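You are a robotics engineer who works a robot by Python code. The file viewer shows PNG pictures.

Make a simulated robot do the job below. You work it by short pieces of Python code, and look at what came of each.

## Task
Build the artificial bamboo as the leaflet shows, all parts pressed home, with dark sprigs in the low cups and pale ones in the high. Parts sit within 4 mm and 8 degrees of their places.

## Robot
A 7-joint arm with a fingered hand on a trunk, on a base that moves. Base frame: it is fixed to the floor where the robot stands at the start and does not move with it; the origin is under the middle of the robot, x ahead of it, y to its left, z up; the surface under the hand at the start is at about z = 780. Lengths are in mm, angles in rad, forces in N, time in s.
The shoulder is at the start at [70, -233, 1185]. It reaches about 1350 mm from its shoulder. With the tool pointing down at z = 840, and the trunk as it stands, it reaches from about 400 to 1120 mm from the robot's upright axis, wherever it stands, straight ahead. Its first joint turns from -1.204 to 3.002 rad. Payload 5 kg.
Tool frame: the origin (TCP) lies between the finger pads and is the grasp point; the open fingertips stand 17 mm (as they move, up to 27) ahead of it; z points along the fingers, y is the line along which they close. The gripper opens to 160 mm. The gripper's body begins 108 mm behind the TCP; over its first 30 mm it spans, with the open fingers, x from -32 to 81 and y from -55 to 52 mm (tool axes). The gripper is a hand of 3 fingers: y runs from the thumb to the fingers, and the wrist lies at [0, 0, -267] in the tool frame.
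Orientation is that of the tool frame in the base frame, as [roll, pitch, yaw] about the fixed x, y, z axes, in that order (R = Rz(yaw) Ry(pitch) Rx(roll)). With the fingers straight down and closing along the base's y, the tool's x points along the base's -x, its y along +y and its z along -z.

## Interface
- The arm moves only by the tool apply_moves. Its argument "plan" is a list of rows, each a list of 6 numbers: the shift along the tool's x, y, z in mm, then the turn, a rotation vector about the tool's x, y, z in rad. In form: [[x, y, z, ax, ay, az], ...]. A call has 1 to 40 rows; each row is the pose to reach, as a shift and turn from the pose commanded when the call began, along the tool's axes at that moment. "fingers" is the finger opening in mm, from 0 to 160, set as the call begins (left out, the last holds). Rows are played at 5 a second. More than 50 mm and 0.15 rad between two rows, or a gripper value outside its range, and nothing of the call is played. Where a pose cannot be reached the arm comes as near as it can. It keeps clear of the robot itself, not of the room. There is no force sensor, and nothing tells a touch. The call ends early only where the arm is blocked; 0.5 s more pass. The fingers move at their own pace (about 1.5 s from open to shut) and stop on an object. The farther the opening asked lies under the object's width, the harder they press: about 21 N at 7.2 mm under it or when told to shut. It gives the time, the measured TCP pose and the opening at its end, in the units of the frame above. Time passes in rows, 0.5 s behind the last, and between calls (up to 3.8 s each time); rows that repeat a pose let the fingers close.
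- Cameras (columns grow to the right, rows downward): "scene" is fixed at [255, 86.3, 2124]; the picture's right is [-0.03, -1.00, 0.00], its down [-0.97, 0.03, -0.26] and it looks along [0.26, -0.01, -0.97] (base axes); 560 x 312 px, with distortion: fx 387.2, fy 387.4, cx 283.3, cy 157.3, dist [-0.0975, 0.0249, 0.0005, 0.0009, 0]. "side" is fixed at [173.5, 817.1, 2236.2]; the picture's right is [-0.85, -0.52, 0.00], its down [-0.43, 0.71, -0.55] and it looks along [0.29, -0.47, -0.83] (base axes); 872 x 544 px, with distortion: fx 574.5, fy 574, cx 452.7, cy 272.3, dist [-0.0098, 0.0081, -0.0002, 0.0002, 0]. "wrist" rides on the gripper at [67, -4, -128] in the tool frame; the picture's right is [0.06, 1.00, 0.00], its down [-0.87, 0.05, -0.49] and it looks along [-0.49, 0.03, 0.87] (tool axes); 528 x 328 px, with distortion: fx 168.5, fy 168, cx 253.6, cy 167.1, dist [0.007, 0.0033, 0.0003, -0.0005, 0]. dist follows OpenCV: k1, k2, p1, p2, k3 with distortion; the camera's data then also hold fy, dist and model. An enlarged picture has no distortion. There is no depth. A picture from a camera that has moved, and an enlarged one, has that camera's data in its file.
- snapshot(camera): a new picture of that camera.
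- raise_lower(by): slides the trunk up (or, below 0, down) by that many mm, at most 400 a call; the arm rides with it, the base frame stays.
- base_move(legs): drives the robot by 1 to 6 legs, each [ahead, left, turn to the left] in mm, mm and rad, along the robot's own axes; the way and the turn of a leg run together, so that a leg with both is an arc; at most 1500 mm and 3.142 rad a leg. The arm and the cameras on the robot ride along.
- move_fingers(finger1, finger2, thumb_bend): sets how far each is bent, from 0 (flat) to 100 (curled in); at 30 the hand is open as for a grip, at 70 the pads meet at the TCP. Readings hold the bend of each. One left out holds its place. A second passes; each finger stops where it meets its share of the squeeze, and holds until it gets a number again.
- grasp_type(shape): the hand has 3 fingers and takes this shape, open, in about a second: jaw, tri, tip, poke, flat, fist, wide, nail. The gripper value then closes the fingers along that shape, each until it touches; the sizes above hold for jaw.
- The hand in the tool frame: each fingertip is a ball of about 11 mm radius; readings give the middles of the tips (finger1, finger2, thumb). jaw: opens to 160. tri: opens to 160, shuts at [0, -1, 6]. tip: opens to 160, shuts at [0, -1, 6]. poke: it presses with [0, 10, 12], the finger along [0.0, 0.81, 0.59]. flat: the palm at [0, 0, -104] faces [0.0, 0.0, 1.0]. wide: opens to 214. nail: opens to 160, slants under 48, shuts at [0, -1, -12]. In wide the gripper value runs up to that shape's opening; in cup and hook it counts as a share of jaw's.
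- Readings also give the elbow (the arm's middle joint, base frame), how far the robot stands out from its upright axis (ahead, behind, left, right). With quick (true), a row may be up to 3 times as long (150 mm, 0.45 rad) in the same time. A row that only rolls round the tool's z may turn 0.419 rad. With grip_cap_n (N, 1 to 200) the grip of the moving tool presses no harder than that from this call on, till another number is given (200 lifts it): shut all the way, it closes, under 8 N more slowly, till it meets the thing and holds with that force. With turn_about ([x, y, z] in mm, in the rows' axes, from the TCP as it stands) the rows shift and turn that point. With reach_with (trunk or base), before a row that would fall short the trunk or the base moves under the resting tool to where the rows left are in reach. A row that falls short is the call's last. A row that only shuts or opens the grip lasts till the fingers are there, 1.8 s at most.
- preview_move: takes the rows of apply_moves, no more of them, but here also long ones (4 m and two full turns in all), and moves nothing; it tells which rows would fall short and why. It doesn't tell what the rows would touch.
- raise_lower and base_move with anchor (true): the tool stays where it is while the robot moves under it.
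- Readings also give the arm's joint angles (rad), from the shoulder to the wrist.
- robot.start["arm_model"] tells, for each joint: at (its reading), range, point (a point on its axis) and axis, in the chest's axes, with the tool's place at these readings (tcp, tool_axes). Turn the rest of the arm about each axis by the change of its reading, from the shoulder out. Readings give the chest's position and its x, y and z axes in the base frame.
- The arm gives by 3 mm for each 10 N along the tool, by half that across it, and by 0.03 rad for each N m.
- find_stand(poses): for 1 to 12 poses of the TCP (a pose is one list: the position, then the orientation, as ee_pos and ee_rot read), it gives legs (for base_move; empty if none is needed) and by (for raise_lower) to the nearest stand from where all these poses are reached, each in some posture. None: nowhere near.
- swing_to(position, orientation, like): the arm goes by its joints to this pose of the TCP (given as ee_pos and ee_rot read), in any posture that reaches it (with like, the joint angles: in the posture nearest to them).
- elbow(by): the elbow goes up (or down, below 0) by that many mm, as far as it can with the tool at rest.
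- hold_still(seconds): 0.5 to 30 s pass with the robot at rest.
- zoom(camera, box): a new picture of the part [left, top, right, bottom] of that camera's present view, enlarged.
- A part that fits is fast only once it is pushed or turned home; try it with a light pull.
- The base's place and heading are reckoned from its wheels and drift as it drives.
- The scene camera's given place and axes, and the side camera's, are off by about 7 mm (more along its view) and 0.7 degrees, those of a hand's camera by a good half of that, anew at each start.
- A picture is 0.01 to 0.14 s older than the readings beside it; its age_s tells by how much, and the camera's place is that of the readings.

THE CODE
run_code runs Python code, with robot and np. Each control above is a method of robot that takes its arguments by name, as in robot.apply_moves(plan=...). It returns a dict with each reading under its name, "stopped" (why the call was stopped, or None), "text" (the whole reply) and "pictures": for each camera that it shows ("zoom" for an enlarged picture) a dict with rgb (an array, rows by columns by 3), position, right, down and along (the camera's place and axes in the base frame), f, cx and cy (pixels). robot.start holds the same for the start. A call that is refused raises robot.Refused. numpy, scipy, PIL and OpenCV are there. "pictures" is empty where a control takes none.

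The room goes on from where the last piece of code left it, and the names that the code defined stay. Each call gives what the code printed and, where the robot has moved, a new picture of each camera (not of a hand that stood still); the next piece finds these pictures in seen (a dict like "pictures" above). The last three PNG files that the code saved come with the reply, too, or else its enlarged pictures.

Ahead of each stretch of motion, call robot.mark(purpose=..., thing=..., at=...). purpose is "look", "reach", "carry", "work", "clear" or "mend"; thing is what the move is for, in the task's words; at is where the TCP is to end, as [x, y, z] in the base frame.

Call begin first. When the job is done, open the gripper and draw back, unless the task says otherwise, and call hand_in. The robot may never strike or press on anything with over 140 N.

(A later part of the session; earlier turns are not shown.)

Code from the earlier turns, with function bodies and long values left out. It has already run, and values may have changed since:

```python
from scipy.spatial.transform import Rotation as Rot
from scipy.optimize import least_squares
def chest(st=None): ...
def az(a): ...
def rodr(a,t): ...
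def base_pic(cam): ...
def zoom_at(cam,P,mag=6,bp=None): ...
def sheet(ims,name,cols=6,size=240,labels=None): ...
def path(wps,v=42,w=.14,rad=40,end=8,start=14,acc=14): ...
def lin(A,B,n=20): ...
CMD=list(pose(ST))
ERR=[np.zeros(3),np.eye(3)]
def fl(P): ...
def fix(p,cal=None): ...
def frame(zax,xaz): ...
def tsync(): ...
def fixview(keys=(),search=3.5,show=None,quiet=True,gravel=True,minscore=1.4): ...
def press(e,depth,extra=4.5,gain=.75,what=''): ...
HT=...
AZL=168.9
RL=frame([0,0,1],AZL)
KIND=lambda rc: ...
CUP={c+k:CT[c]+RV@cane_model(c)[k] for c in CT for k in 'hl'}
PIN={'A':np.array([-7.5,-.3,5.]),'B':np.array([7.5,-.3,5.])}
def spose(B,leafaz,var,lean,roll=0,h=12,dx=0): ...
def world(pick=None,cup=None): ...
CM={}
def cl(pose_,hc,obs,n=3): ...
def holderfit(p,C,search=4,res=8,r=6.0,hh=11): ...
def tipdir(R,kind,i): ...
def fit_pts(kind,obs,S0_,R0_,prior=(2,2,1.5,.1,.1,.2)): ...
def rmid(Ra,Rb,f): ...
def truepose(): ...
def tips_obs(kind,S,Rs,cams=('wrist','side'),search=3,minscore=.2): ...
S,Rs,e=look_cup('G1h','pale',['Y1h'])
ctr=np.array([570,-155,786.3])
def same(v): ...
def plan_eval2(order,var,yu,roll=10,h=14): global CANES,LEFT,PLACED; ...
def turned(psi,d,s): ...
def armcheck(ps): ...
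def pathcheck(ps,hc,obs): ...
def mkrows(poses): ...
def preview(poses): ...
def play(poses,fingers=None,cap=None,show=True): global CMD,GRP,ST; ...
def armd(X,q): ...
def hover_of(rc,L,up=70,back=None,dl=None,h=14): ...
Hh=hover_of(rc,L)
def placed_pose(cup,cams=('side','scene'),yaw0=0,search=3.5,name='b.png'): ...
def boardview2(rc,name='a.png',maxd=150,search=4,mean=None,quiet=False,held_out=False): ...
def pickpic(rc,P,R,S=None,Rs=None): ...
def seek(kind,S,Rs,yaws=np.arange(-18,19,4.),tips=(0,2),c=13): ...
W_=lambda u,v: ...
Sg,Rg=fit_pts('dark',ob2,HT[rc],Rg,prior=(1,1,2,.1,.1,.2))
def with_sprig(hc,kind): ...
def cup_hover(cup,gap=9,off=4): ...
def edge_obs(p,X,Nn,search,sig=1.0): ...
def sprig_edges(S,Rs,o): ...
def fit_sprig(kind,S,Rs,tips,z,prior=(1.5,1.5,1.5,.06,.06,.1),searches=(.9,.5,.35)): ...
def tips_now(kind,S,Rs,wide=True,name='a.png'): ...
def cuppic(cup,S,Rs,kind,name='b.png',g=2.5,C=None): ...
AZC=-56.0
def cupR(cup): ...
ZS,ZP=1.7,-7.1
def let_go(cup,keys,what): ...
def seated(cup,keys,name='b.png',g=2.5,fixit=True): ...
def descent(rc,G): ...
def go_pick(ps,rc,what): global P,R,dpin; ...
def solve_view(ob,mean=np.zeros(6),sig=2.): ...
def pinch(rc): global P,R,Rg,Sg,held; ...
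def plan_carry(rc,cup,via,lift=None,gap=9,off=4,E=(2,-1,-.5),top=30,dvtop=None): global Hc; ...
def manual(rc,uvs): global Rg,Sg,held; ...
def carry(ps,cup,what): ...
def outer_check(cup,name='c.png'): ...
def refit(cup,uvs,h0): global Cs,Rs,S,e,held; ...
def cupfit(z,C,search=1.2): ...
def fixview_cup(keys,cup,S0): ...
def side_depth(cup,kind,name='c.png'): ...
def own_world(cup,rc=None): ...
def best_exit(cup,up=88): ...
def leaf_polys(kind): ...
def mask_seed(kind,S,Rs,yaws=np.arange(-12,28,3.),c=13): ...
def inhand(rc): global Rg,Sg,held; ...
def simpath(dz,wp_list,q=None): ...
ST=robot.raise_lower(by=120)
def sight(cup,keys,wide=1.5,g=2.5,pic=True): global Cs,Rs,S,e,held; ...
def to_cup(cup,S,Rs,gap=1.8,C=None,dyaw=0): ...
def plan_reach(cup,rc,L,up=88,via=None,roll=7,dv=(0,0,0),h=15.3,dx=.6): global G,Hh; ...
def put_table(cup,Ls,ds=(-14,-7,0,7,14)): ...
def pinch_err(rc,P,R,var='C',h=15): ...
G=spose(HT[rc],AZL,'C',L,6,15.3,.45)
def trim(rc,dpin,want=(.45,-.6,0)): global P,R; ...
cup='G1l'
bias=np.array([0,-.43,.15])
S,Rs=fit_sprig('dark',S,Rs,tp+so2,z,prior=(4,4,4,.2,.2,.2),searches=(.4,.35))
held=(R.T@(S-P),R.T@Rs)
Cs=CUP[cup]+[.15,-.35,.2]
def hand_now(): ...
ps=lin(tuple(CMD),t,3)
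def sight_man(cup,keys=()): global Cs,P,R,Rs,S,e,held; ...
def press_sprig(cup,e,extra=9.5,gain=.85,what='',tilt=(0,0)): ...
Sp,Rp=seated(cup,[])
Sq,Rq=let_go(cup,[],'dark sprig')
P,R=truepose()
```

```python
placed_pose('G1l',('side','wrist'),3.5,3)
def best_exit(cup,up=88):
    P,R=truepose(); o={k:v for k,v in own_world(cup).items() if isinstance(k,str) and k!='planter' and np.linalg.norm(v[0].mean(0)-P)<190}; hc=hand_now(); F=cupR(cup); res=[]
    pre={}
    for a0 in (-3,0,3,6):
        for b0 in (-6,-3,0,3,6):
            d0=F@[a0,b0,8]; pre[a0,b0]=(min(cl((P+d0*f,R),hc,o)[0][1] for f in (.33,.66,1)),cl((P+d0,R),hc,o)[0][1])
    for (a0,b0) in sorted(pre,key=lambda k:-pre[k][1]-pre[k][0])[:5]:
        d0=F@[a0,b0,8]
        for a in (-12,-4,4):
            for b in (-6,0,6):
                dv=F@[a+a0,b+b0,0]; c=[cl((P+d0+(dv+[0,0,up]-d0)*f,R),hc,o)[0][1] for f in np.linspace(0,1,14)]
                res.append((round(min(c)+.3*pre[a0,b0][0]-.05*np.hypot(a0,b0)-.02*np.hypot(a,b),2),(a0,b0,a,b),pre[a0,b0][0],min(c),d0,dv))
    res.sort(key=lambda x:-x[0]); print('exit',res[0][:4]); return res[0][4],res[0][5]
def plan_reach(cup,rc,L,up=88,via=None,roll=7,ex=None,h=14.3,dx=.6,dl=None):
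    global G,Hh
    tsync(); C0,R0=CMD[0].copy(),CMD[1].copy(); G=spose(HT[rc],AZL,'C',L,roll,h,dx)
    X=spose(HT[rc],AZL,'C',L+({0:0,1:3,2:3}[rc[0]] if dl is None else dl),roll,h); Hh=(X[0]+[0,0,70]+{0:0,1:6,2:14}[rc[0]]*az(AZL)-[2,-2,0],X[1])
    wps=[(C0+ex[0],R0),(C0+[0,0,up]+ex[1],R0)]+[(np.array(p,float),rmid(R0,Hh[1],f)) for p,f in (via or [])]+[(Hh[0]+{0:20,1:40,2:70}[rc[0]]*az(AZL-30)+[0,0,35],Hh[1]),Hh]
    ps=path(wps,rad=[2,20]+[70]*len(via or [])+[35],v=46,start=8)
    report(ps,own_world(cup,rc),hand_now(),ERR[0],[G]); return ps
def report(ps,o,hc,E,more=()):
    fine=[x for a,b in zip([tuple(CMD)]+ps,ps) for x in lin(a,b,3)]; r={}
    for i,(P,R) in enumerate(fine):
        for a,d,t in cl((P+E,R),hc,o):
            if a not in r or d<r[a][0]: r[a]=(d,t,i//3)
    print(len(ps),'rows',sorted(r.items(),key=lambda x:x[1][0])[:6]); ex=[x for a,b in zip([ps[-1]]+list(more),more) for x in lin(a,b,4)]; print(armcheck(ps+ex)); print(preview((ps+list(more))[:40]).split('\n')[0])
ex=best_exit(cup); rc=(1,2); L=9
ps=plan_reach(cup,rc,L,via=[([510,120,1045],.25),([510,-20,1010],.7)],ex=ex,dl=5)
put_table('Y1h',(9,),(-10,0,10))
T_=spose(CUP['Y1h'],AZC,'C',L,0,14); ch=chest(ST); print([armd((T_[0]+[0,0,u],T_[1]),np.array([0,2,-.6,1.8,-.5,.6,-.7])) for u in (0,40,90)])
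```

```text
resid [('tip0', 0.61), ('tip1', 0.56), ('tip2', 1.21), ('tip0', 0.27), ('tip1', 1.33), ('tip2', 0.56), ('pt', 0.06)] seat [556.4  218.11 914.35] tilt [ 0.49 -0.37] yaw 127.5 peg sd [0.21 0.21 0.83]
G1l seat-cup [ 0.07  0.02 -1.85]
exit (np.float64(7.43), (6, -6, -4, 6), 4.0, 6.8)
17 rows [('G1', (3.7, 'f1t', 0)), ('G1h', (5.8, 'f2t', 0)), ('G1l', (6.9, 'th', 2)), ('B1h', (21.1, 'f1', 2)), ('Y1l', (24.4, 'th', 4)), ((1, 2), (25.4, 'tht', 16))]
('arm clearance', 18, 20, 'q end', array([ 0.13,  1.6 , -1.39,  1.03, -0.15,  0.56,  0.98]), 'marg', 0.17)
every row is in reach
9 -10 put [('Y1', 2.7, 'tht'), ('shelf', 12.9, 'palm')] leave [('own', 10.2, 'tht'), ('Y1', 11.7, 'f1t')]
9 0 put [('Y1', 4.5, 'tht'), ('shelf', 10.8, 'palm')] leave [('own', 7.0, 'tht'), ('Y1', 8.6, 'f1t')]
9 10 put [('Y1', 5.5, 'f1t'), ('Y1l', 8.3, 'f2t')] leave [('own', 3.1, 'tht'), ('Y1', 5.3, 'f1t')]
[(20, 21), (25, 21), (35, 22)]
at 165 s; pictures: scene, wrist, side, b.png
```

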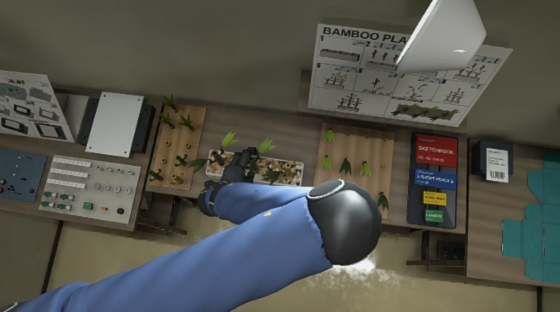

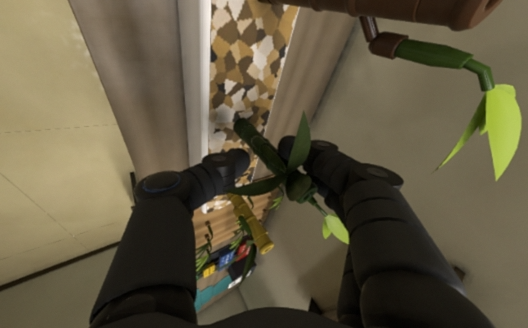

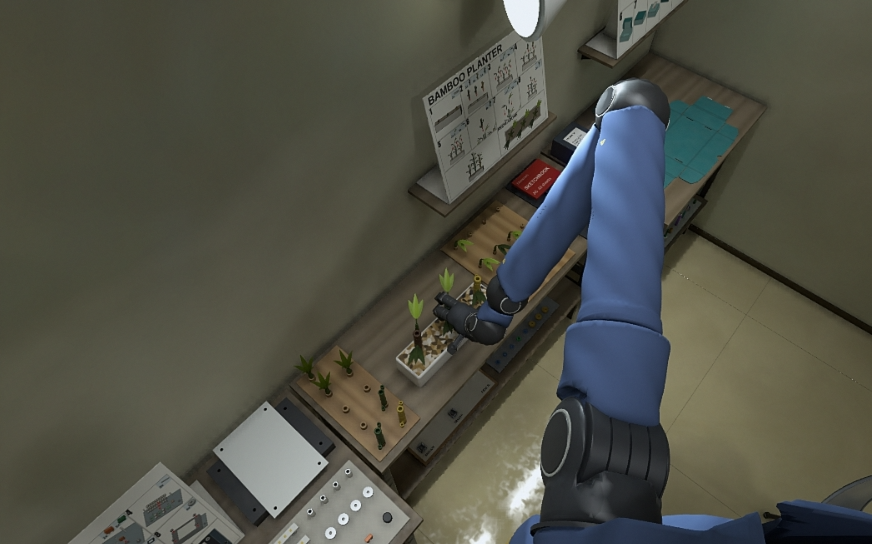

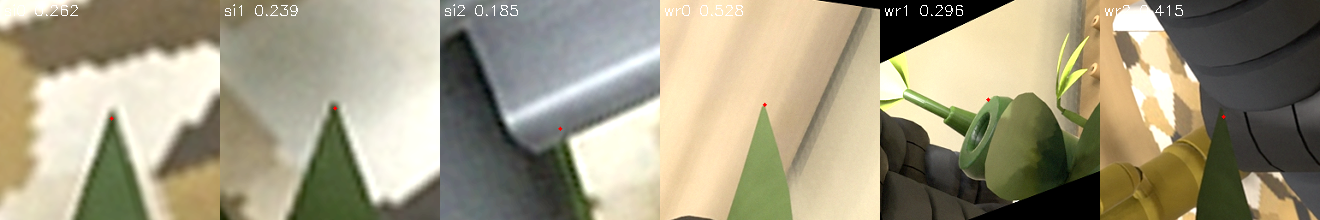

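```python
def pinch_err(rc,P,R,var='C',h=14):
    X=HT[rc]+RL@[.2+h*.045,0,h]; d=X-(P+R@PIN[var]); print('stem from pinch point: along leaf, toward finger, up',(RL.T@d)*[1,-1,1]); return RL.T@d
go_pick(ps,rc,'pale sprig'); pickpic(rc,P,R)
```

```text
t 168.5 rows 17 tcp [ 580.4 -196.8  887.7] err [-0.25  0.15  0.96] rot err(mrad) [ 0. -3. -2.] gap 31.9 q [ 0.17  1.76 -1.51  1.24  0.04  0.48  1.08] elb [ 308.   30. 1576.]
(1, 2) [ 0.3 -0.1] (0.04, 0.07); (1, 1) [-0.4  0.2] (0.6, 0.37); (1, 3) [-0.1  0.1] (0.65, 0.64); (2, 2) [0.3 0. ] (0.83, 0.55); (0, 2) [-0.4  0. ] (0.21, -0.02); (2, 3) [ 0.4 -0.3] (0.73, 0.63); (2, 1) [ 1.5 -0.2] (0.01, 0.1); (0, 3) [-0.3  0.2] (0.8, 0.41); (1, 0) [-0.5  0.2] (0.73, 0.48); t(1, 2)0 0.2; t(1, 2)1 0.0; t(1, 2)2 0.1; t(1, 1)0 0.5; t(1, 1)1 0.3; t(1, 1)2 0.6; 
view dev [-2.83  2.18  3.4 ] [-1.8 -4.7  3.4] cost 14.4 n 12 true-cmd [ 1.95 -4.33 -0.56] [-3. -2. -5.]
((1, 2), 9.2, 'tht') ('arm clearance', 16)
t 169.8 rows 5 tcp [ 588.1 -194.8  817.4] err [1.68 0.92 0.34] rot err(mrad) [-6. -1.  5.] gap 31.9 q [ 0.14  1.63 -1.41  1.09 -0.14  0.53  0.99] elb [ 328.   30. 1501.]
(1, 2) [-0.7 -0.2] (0.14, 0.05); (1, 1) [-0.4  0.2] (0.64, 0.38); (1, 3) [-1.4  0.1] (0.3, 0.01); (2, 2) [0.  0.1] (0.9, 0.46); (2, 3) [ 0.2 -0.3] (0.84, 0.45); (2, 1) [-0.8 -0.8] (0.04, 0.03); (0, 3) [-0.1  0.2] (0.66, 0.56); (1, 0) [-0.6 -0.1] (0.04, 0.48); t(1, 2)0 0.2; t(1, 2)1 0.3; t(1, 2)2 0.1; t(1, 1)2 0.5; 
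view dev [-3.39  2.68  4.32] [-1.7 -5.1  4.2] cost 4.3 n 8 true-cmd [ 2.73 -4.   -1.44] [-6. -2.  1.]
stem from pinch point: along leaf, toward finger, up [ 0.88 -0.44  0.6 ]
at 170 s; pictures: scene, wrist, side, c.png, a.png, b.png
```

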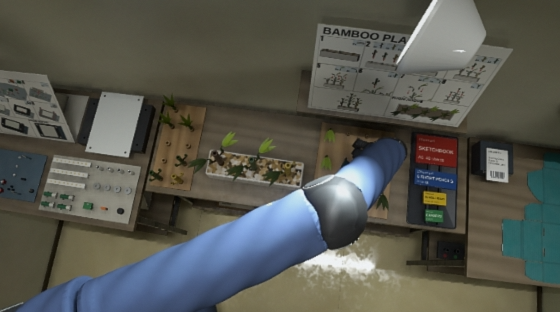

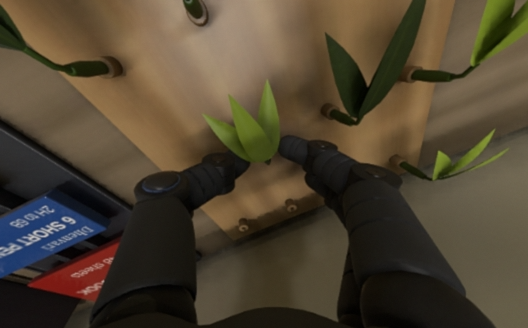

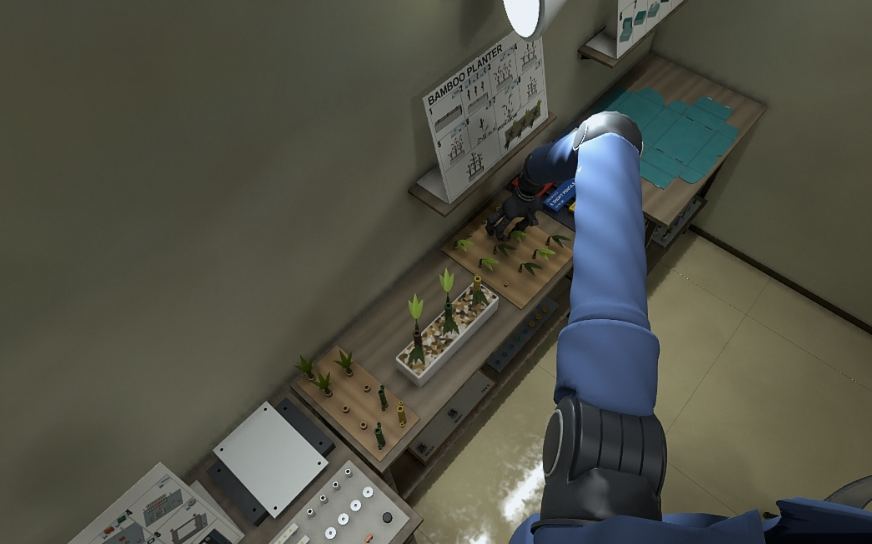

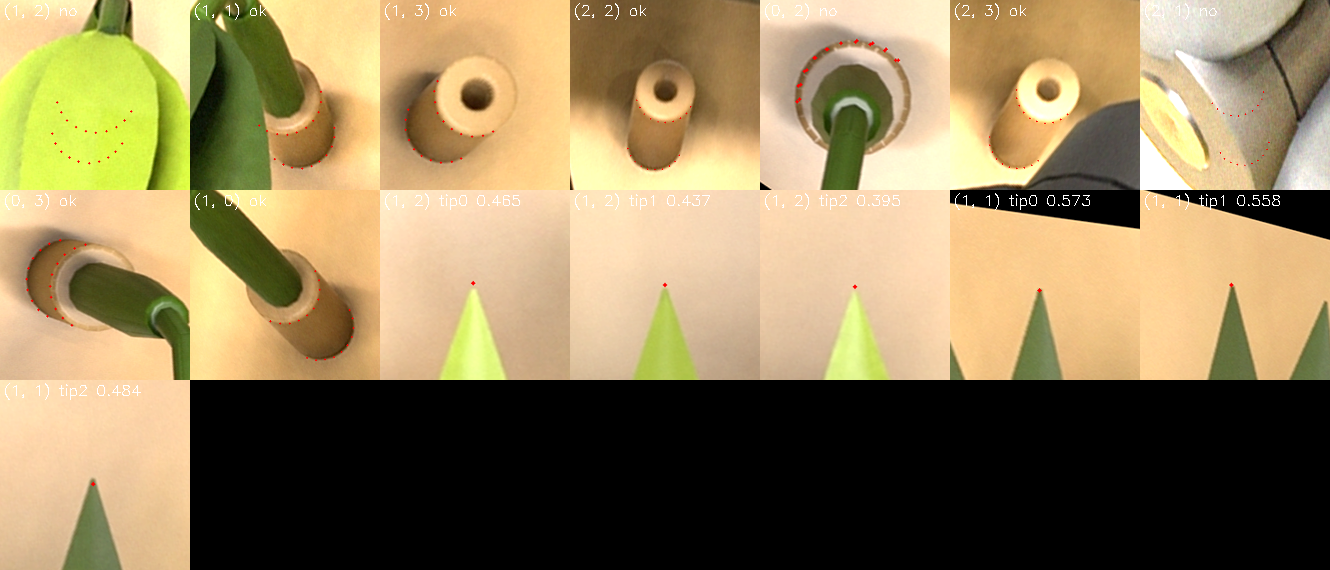

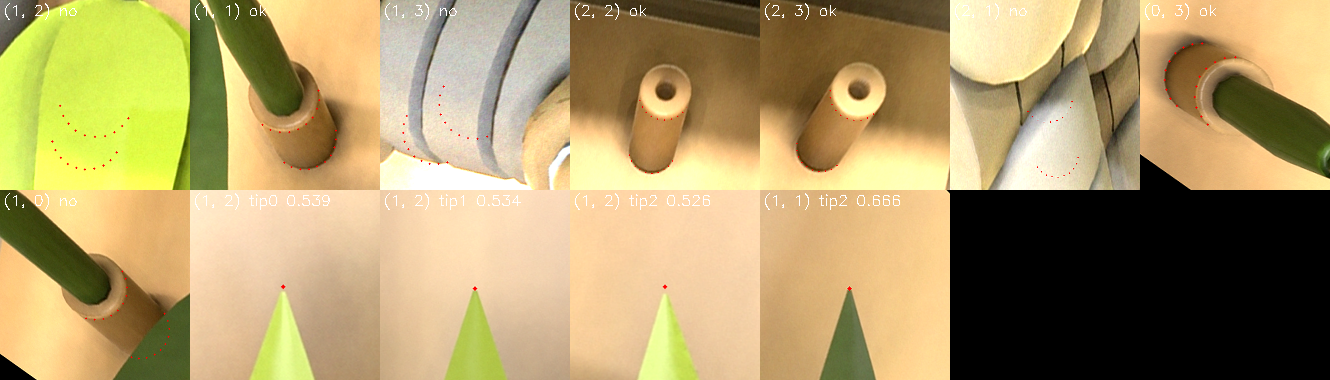

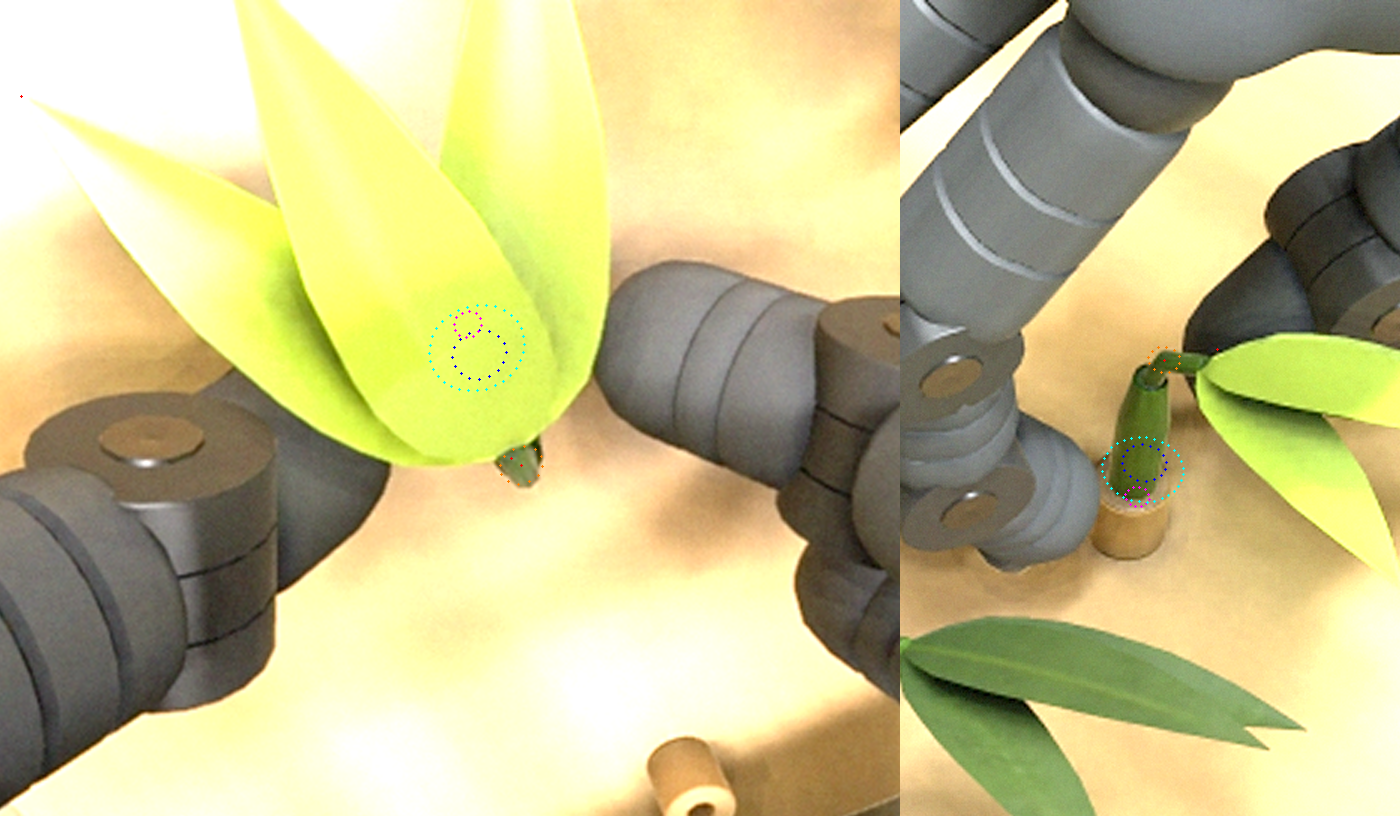

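```python
def remeasure_board():
    global AZL,RL
    D=[];X=[]; bp=base_pic('side'); ims=[];lb=[]
    for k,H in HT.items():
        Q,uv,v=holderfit(zoom_at('side',H,12,bp),H,4.5); ok=holderfit.last[0]>.4 and holderfit.last[1]>.15; ims.append(v); lb.append(f'{k} {ok}')
        if ok: D.append((Q-H)[:2]); X.append((H-ctr)[:2]); print(k,(Q-H)[:2],end='; ')
    sheet(ims,'c.png',6,180,lb); D=np.array(D);X=np.array(X)
    if len(D)<3: print('too few'); return
    s=least_squares(lambda x:(x[:2]+x[2]*np.c_[-X[:,1],X[:,0]]-D).ravel(),np.zeros(3),loss='cauchy',f_scale=.3,x_scale=[1,1,.005]); print('\nshift',s.x[:2],'deg',np.degrees(s.x[2]).round(2),'med',np.median(np.abs(s.fun)).round(2))
    Rz=rodr([0,0,1],s.x[2])
    for k in HT: HT[k]=ctr+Rz@(HT[k]-ctr)+[s.x[0],s.x[1],0]
    AZL+=np.degrees(s.x[2]); RL=frame([0,0,1],AZL)
remeasure_board()
P,R=boardview2(rc,search=5); dpin=pinch_err(rc,P,R); pickpic(rc,P,R)
```

```text
(0, 0) [-0.6  2.8]; (0, 1) [-0.1  2.8]; (0, 2) [0.3 2.8]; (0, 3) [0.6 2.7]; (1, 0) [-0.6  3.4]; (1, 1) [-0.1  3.3]; (1, 2) [-0.1  3.2]; (2, 0) [-0.2  3.9]; (2, 1) [-0.1  3.9]; (2, 2) [0.4 3.8]; 
shift [0.07 3.16] deg 0.31 med 0.05
(1, 2) [-1.4 -0.6] (0.16, 0.04); (1, 1) [-0.4  0.2] (0.62, 0.37); (1, 3) [-1.5 -0.3] (0.29, -0.01); (2, 2) [0.2 0.1] (0.9, 0.5); (0, 2) [-0.2  0. ] (0.79, 0.19); (2, 3) [ 0.2 -0.2] (0.86, 0.43); (2, 1) [0.2 0.7] (0.06, 0.02); (0, 3) [-0.1  0.3] (0.64, 0.56); (1, 0) [-0.5  0. ] (0.01, 0.47); t(1, 2)0 0.3; t(1, 2)1 0.2; t(1, 2)2 0.4; t(1, 1)2 0.5; 
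view dev [-1.15  1.25  3.85] [-1.1 -1.2  0.6] cost 6.9 n 9 true-cmd [ 3.09 -0.79 -1.51] [-6. -2.  6.]
stem from pinch point: along leaf, toward finger, up [ 0.94 -0.39  0.68]
at 170 s; pictures: c.png, a.png, b.png
```

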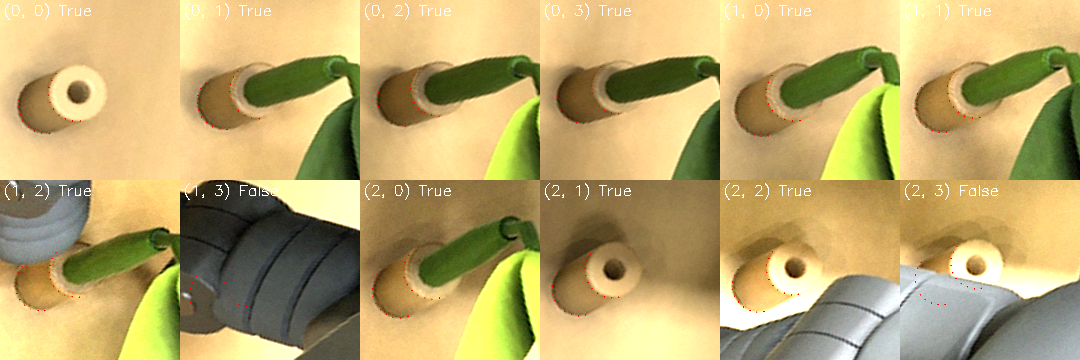

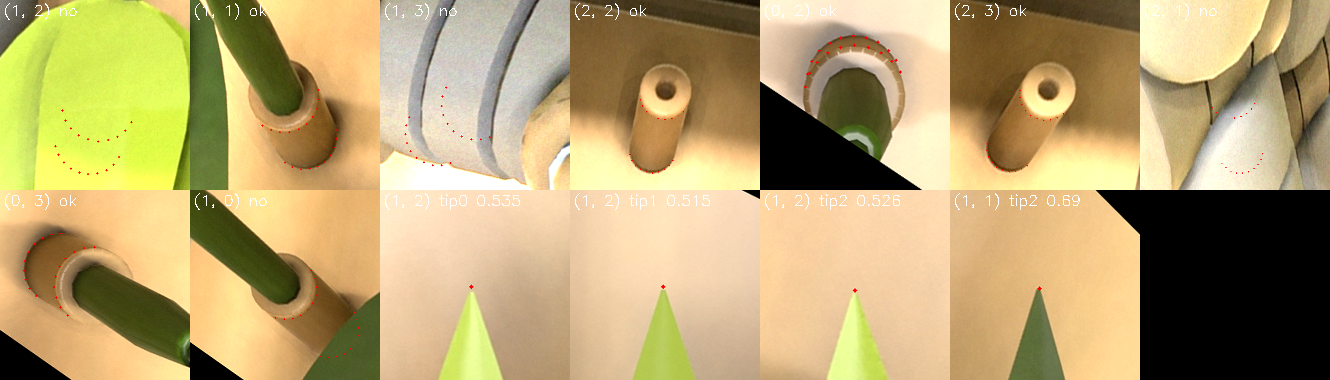

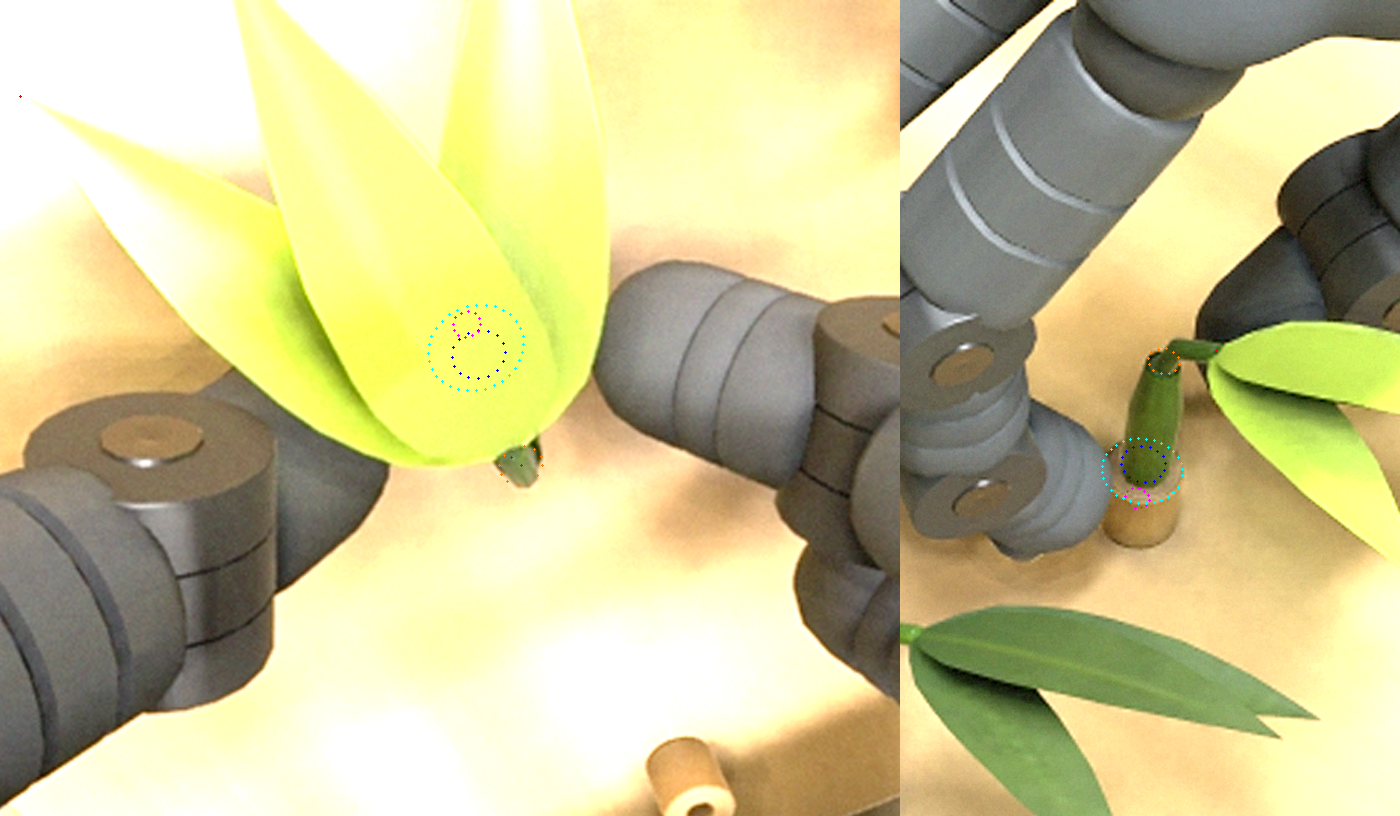

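```python
dpin=trim(rc,dpin,(-.6,.3,0))
assert np.linalg.norm(dpin[:2]-[-.6,.3])<1.3
def inhand(rc):
    global Sg,Rg,held
    kind=KIND(rc); Sg,Rg=mask_seed(kind,HT[rc]+[0,0,.7],RL@rodr([0,1,0],.03)); ax=[((0,0,-1),(HT[rc],np.array([0,0,1.])),.3)]
    tp,ims,lb=tips_obs(kind,Sg,Rg,('wrist',),2.5,.2); w=Sg+Rg@CM[kind]['tip1']-fix(base_pic('wrist'))['position']; dv=tipdir(Rg,kind,1)
    if abs(w@dv)/np.linalg.norm(w)/np.linalg.norm(dv)>.93: tp=[t for t in tp if t[0]!='tip1']
    sheet(ims,'a.png',3,200,lb)
    Sg,Rg=fit_pts(kind,tp+ax,Sg,Rg,prior=(1,1,.7,.03,.03,.05))
    held=(R.T@(Sg-P),R.T@Rg); print('held',held[0],'roll',round((np.degrees(np.arctan2(Rg[1,0],Rg[0,0]))-AZL+180)%360-180,1)); grip_state(); pickpic(rc,P,R,Sg,Rg)
def grip_state():
    t=[held[1].T@(np.array(x)-held[0]) for x in ST['fingertips']]; a=(t[2]-t[0]); a/=np.linalg.norm(a); m=(t[0]+t[2])/2; n=np.cross(a,[0,0,1.]); n/=np.linalg.norm(n)
    print('pinch line ahead of stem',round(float(m@n),1),'height',round(m[2],1),'tips in sprig axes',t[0],t[2])
pinch(rc); cup='Y1h'
ps=plan_carry(rc,cup,[([520,-60,1010],.45),([525,30,1030],.9)],top=45)
```

```text
t 170.5 rows 1 tcp [ 586.4 -193.4  817.8] err [1.35 2.13 0.13] rot err(mrad) [-7. -4.  4.] gap 31.9 q [ 0.14  1.63 -1.42  1.09 -0.13  0.53  0.99] elb [ 328.   30. 1501.]
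view dev [-0.33  1.12  2.6 ] [-1.2 -1.2 -0.4] cost 3.8 n 8 true-cmd [ 3.06 -1.24 -1.9 ] [-6. -1.  6.]
stem from pinch point: along leaf, toward finger, up [-0.39  0.14  0.46]
bend [69.0, 48.0, 73.0] tips [[14.9, 15.2, 4.1], [-14.7, 53.7, 6.2], [0.5, -4.3, 0.3]] gap 9.2
view dev [-0.35  1.43  2.64] [-0.2 -1.7 -0.9] cost 3.5 n 5 true-cmd [ 3.05 -1.47 -1.96] [-6. -0.  6.]
mask seed [21.  -1.5  2.3] -8.6
resid [('tip0', 0.1), ('tip1', 0.19), ('tip2', 0.12), ('pt', 0.07)] seat [ 586.99 -188.56  798.18] tilt [-0.07  2.48] yaw -168.4 peg sd [0.31 0.3  0.53]
held [ 7.63  3.23 17.64] roll 22.6
pinch line ahead of stem 1.1 height 15.6 tips in sprig axes [ -2.12 -12.15  15.08] [ 4.27 11.51 16.04]
23 rows [('shelf', (2.1, 'palm', 20)), ('Y1', (11.9, 'f1t', 22)), ('Y1l', (17.7, 'f2t', 22)), ('board', (18.6, 'sprig', 1)), ((1, 1), (24.4, 'f1', 1))]
('arm clearance', 14, 21, 'q end', array([-0.63,  2.14, -0.79,  1.72, -0.13,  0.49, -0.56]), 'marg', 0.37)
every row is in reach
at the seat [('Y1', 4.3, 'f1t'), ('Y1l', 4.7, 'f2t'), ('shelf', 8.2, 'palm')]
at 172 s; pictures: scene, wrist, side, a.png, b.png
```

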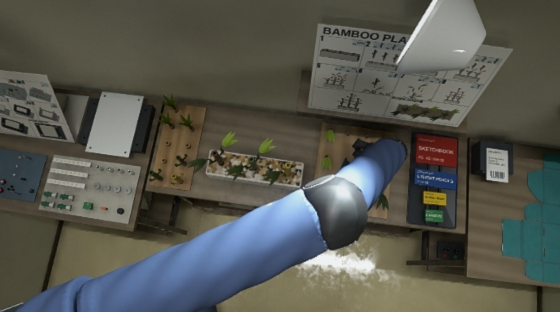

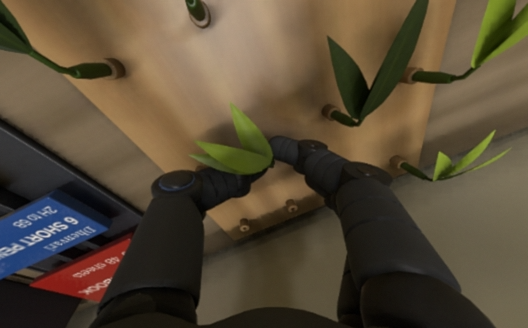

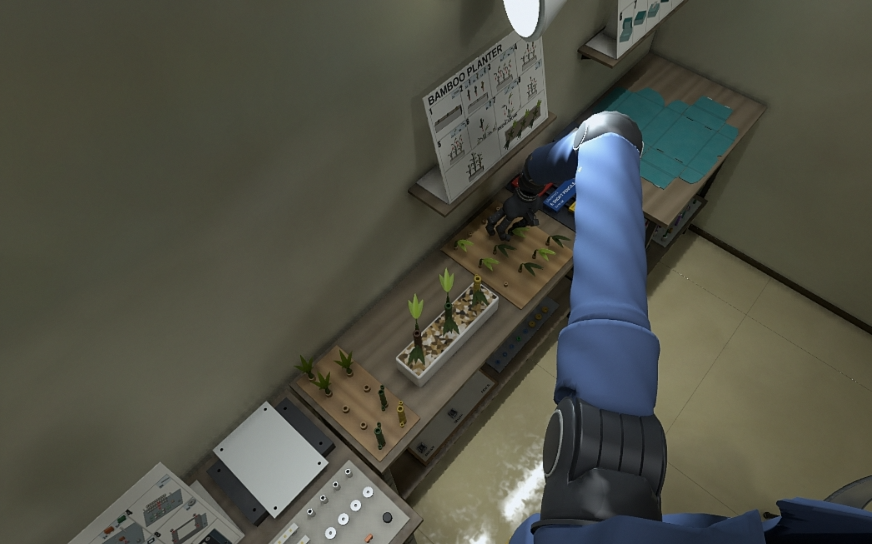

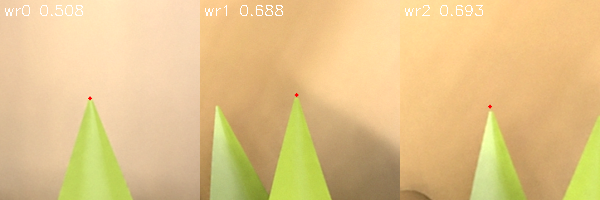

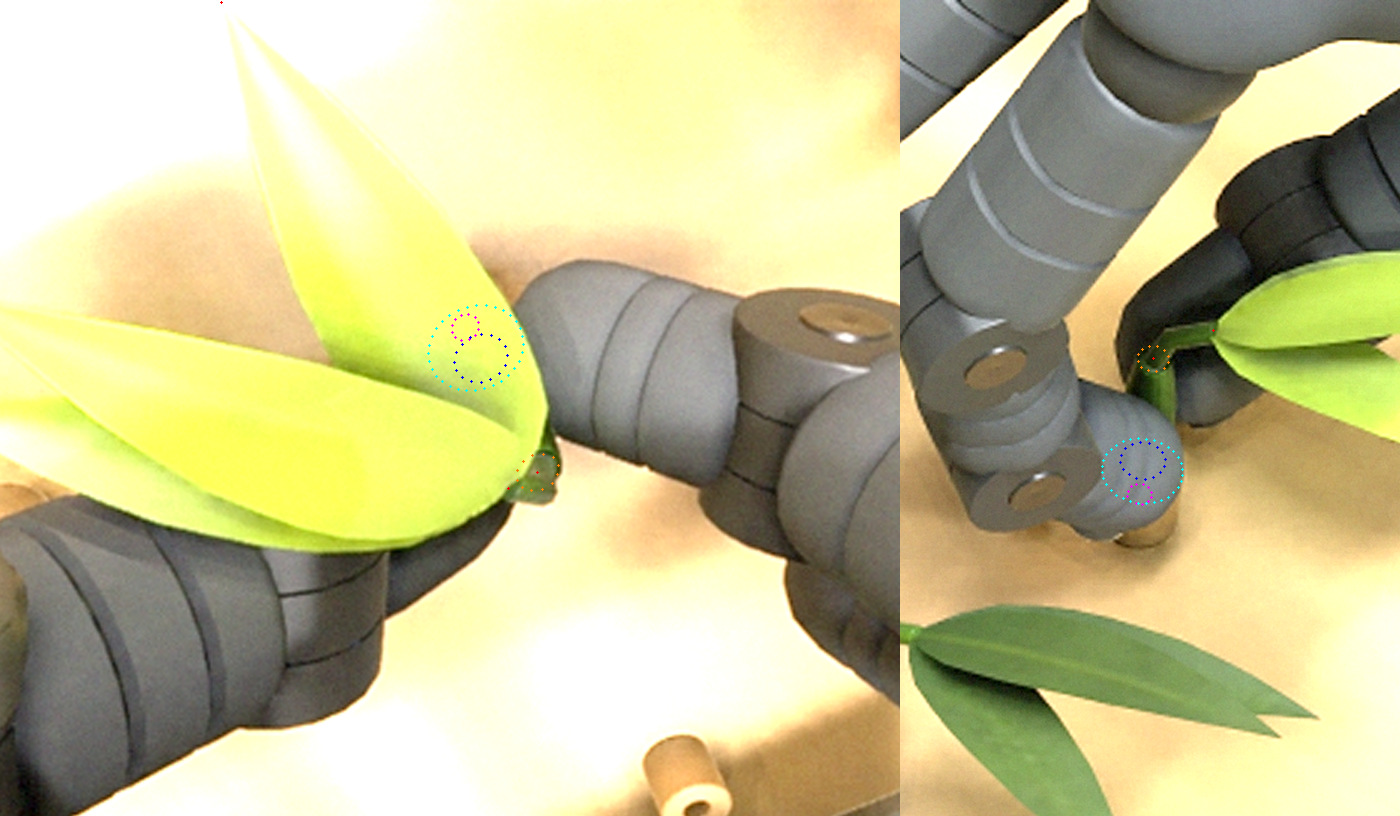

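```python
ps=plan_carry(rc,cup,[([510,-60,1010],.45),([520,25,1030],.92)],top=45,off=0,dvtop=[-8,-3,0],E=(2.5,-.5,-.5))
```

```text
23 rows [('shelf', (8.1, 'palm', 21)), ('Y1', (8.5, 'f1t', 22)), ('Y1l', (15.1, 'f2t', 22)), ('board', (18.9, 'sprig', 1)), ((1, 1), (24.3, 'f1', 1))]
('arm clearance', 17, 1, 'q end', array([-0.63,  2.14, -0.79,  1.73, -0.12,  0.48, -0.56]), 'marg', 0.37)
every row is in reach
at the seat [('Y1', 4.3, 'f1t'), ('Y1l', 4.7, 'f2t'), ('shelf', 8.2, 'palm')]
at 172 s; pictures: scene, wrist, side
```

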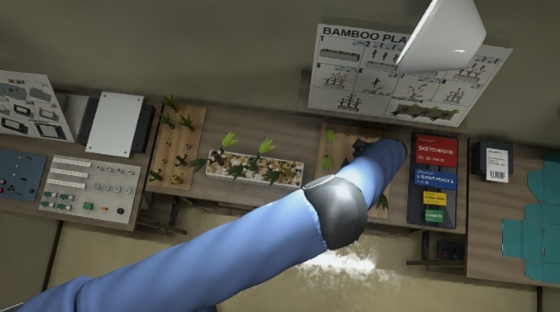

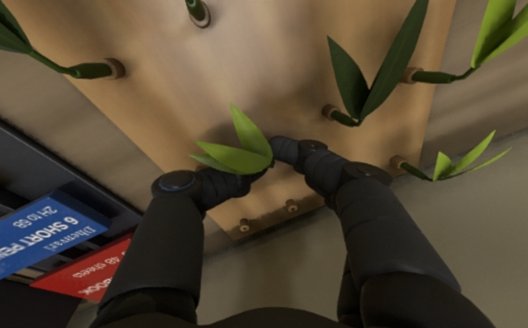

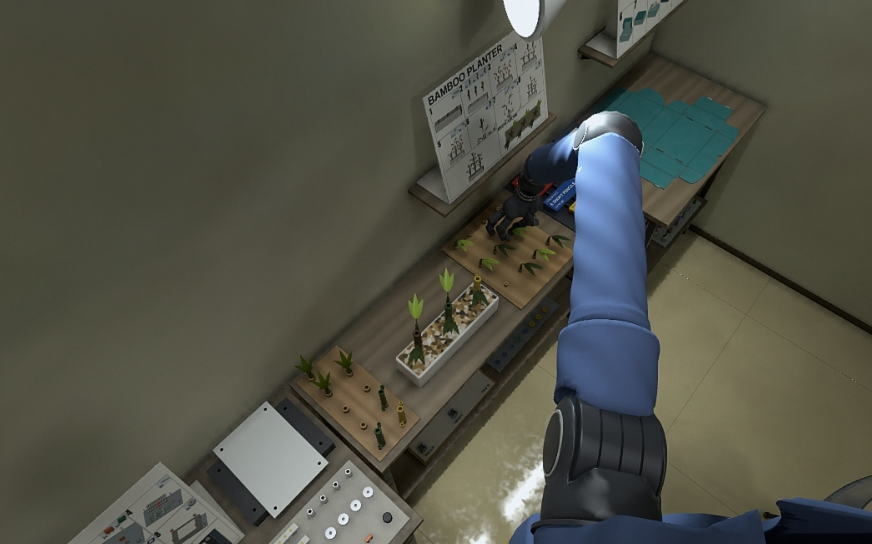

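```python
carry(ps,cup,'pale sprig to the high cup of the thick yellow cane')
KY=['Y1t','Y1l','G1t']
P,R=fixview(KY); S,Rs=P+R@held[0],R@held[1]; Cs=CUP[cup]
tp,ims,lb=tips_obs('pale',S,Rs,('wrist',),3.5,.2); sheet(ims,'a.png',3,200,lb)
S,Rs=fit_pts('pale',tp,S,Rs,prior=(.6,.6,.6,.06,.06,.1)); h0=held; held=(R.T@(S-P),R.T@Rs); print(held[0]-h0[0],'tip-cup',S+Rs@[0,0,ZP]-Cs); grip_state()
cuppic(cup,S,Rs,'pale'); outer_check(cup)
```

```text
t 176.6 rows 23 tcp [567.7  70.4 968.1] err [0.09 0.94 0.38] rot err(mrad) [-2.  1. -2.] gap 9.3 q [-0.62  2.16 -0.81  1.75 -0.1   0.47 -0.55] elb [ 468.  174. 1724.]
[69.0, 48.0, 74.0] [[14.9, 15.2, 4.1], [-14.7, 53.7, 6.2], [0.5, -3.1, 1.1]]
view dev [-1.58 -1.91 -0.16] [ 2.7 -1.7 -1.4] cost 2.6 gravel 2 rings 0 true [568.95  68.56 967.87] true-cmd [ 1.34 -0.91  0.15] [-8. -2.  1.]
resid [('tip0', 0.11), ('tip1', 0.23), ('tip2', 0.19)] seat [559.76  64.71 950.94] tilt [ 0.11 -1.35] yaw -54.3 peg sd [0.81 0.7  0.56]
[-0.46  1.36  0.07] tip-cup [-2.29  0.45  9.87]
pinch line ahead of stem 1.4 height 15.1 tips in sprig axes [ -1.55 -11.4   15.01] [ 4.46 11.29 15.23]
at 177 s; pictures: scene, wrist, side, a.png, b.png, c.png
```

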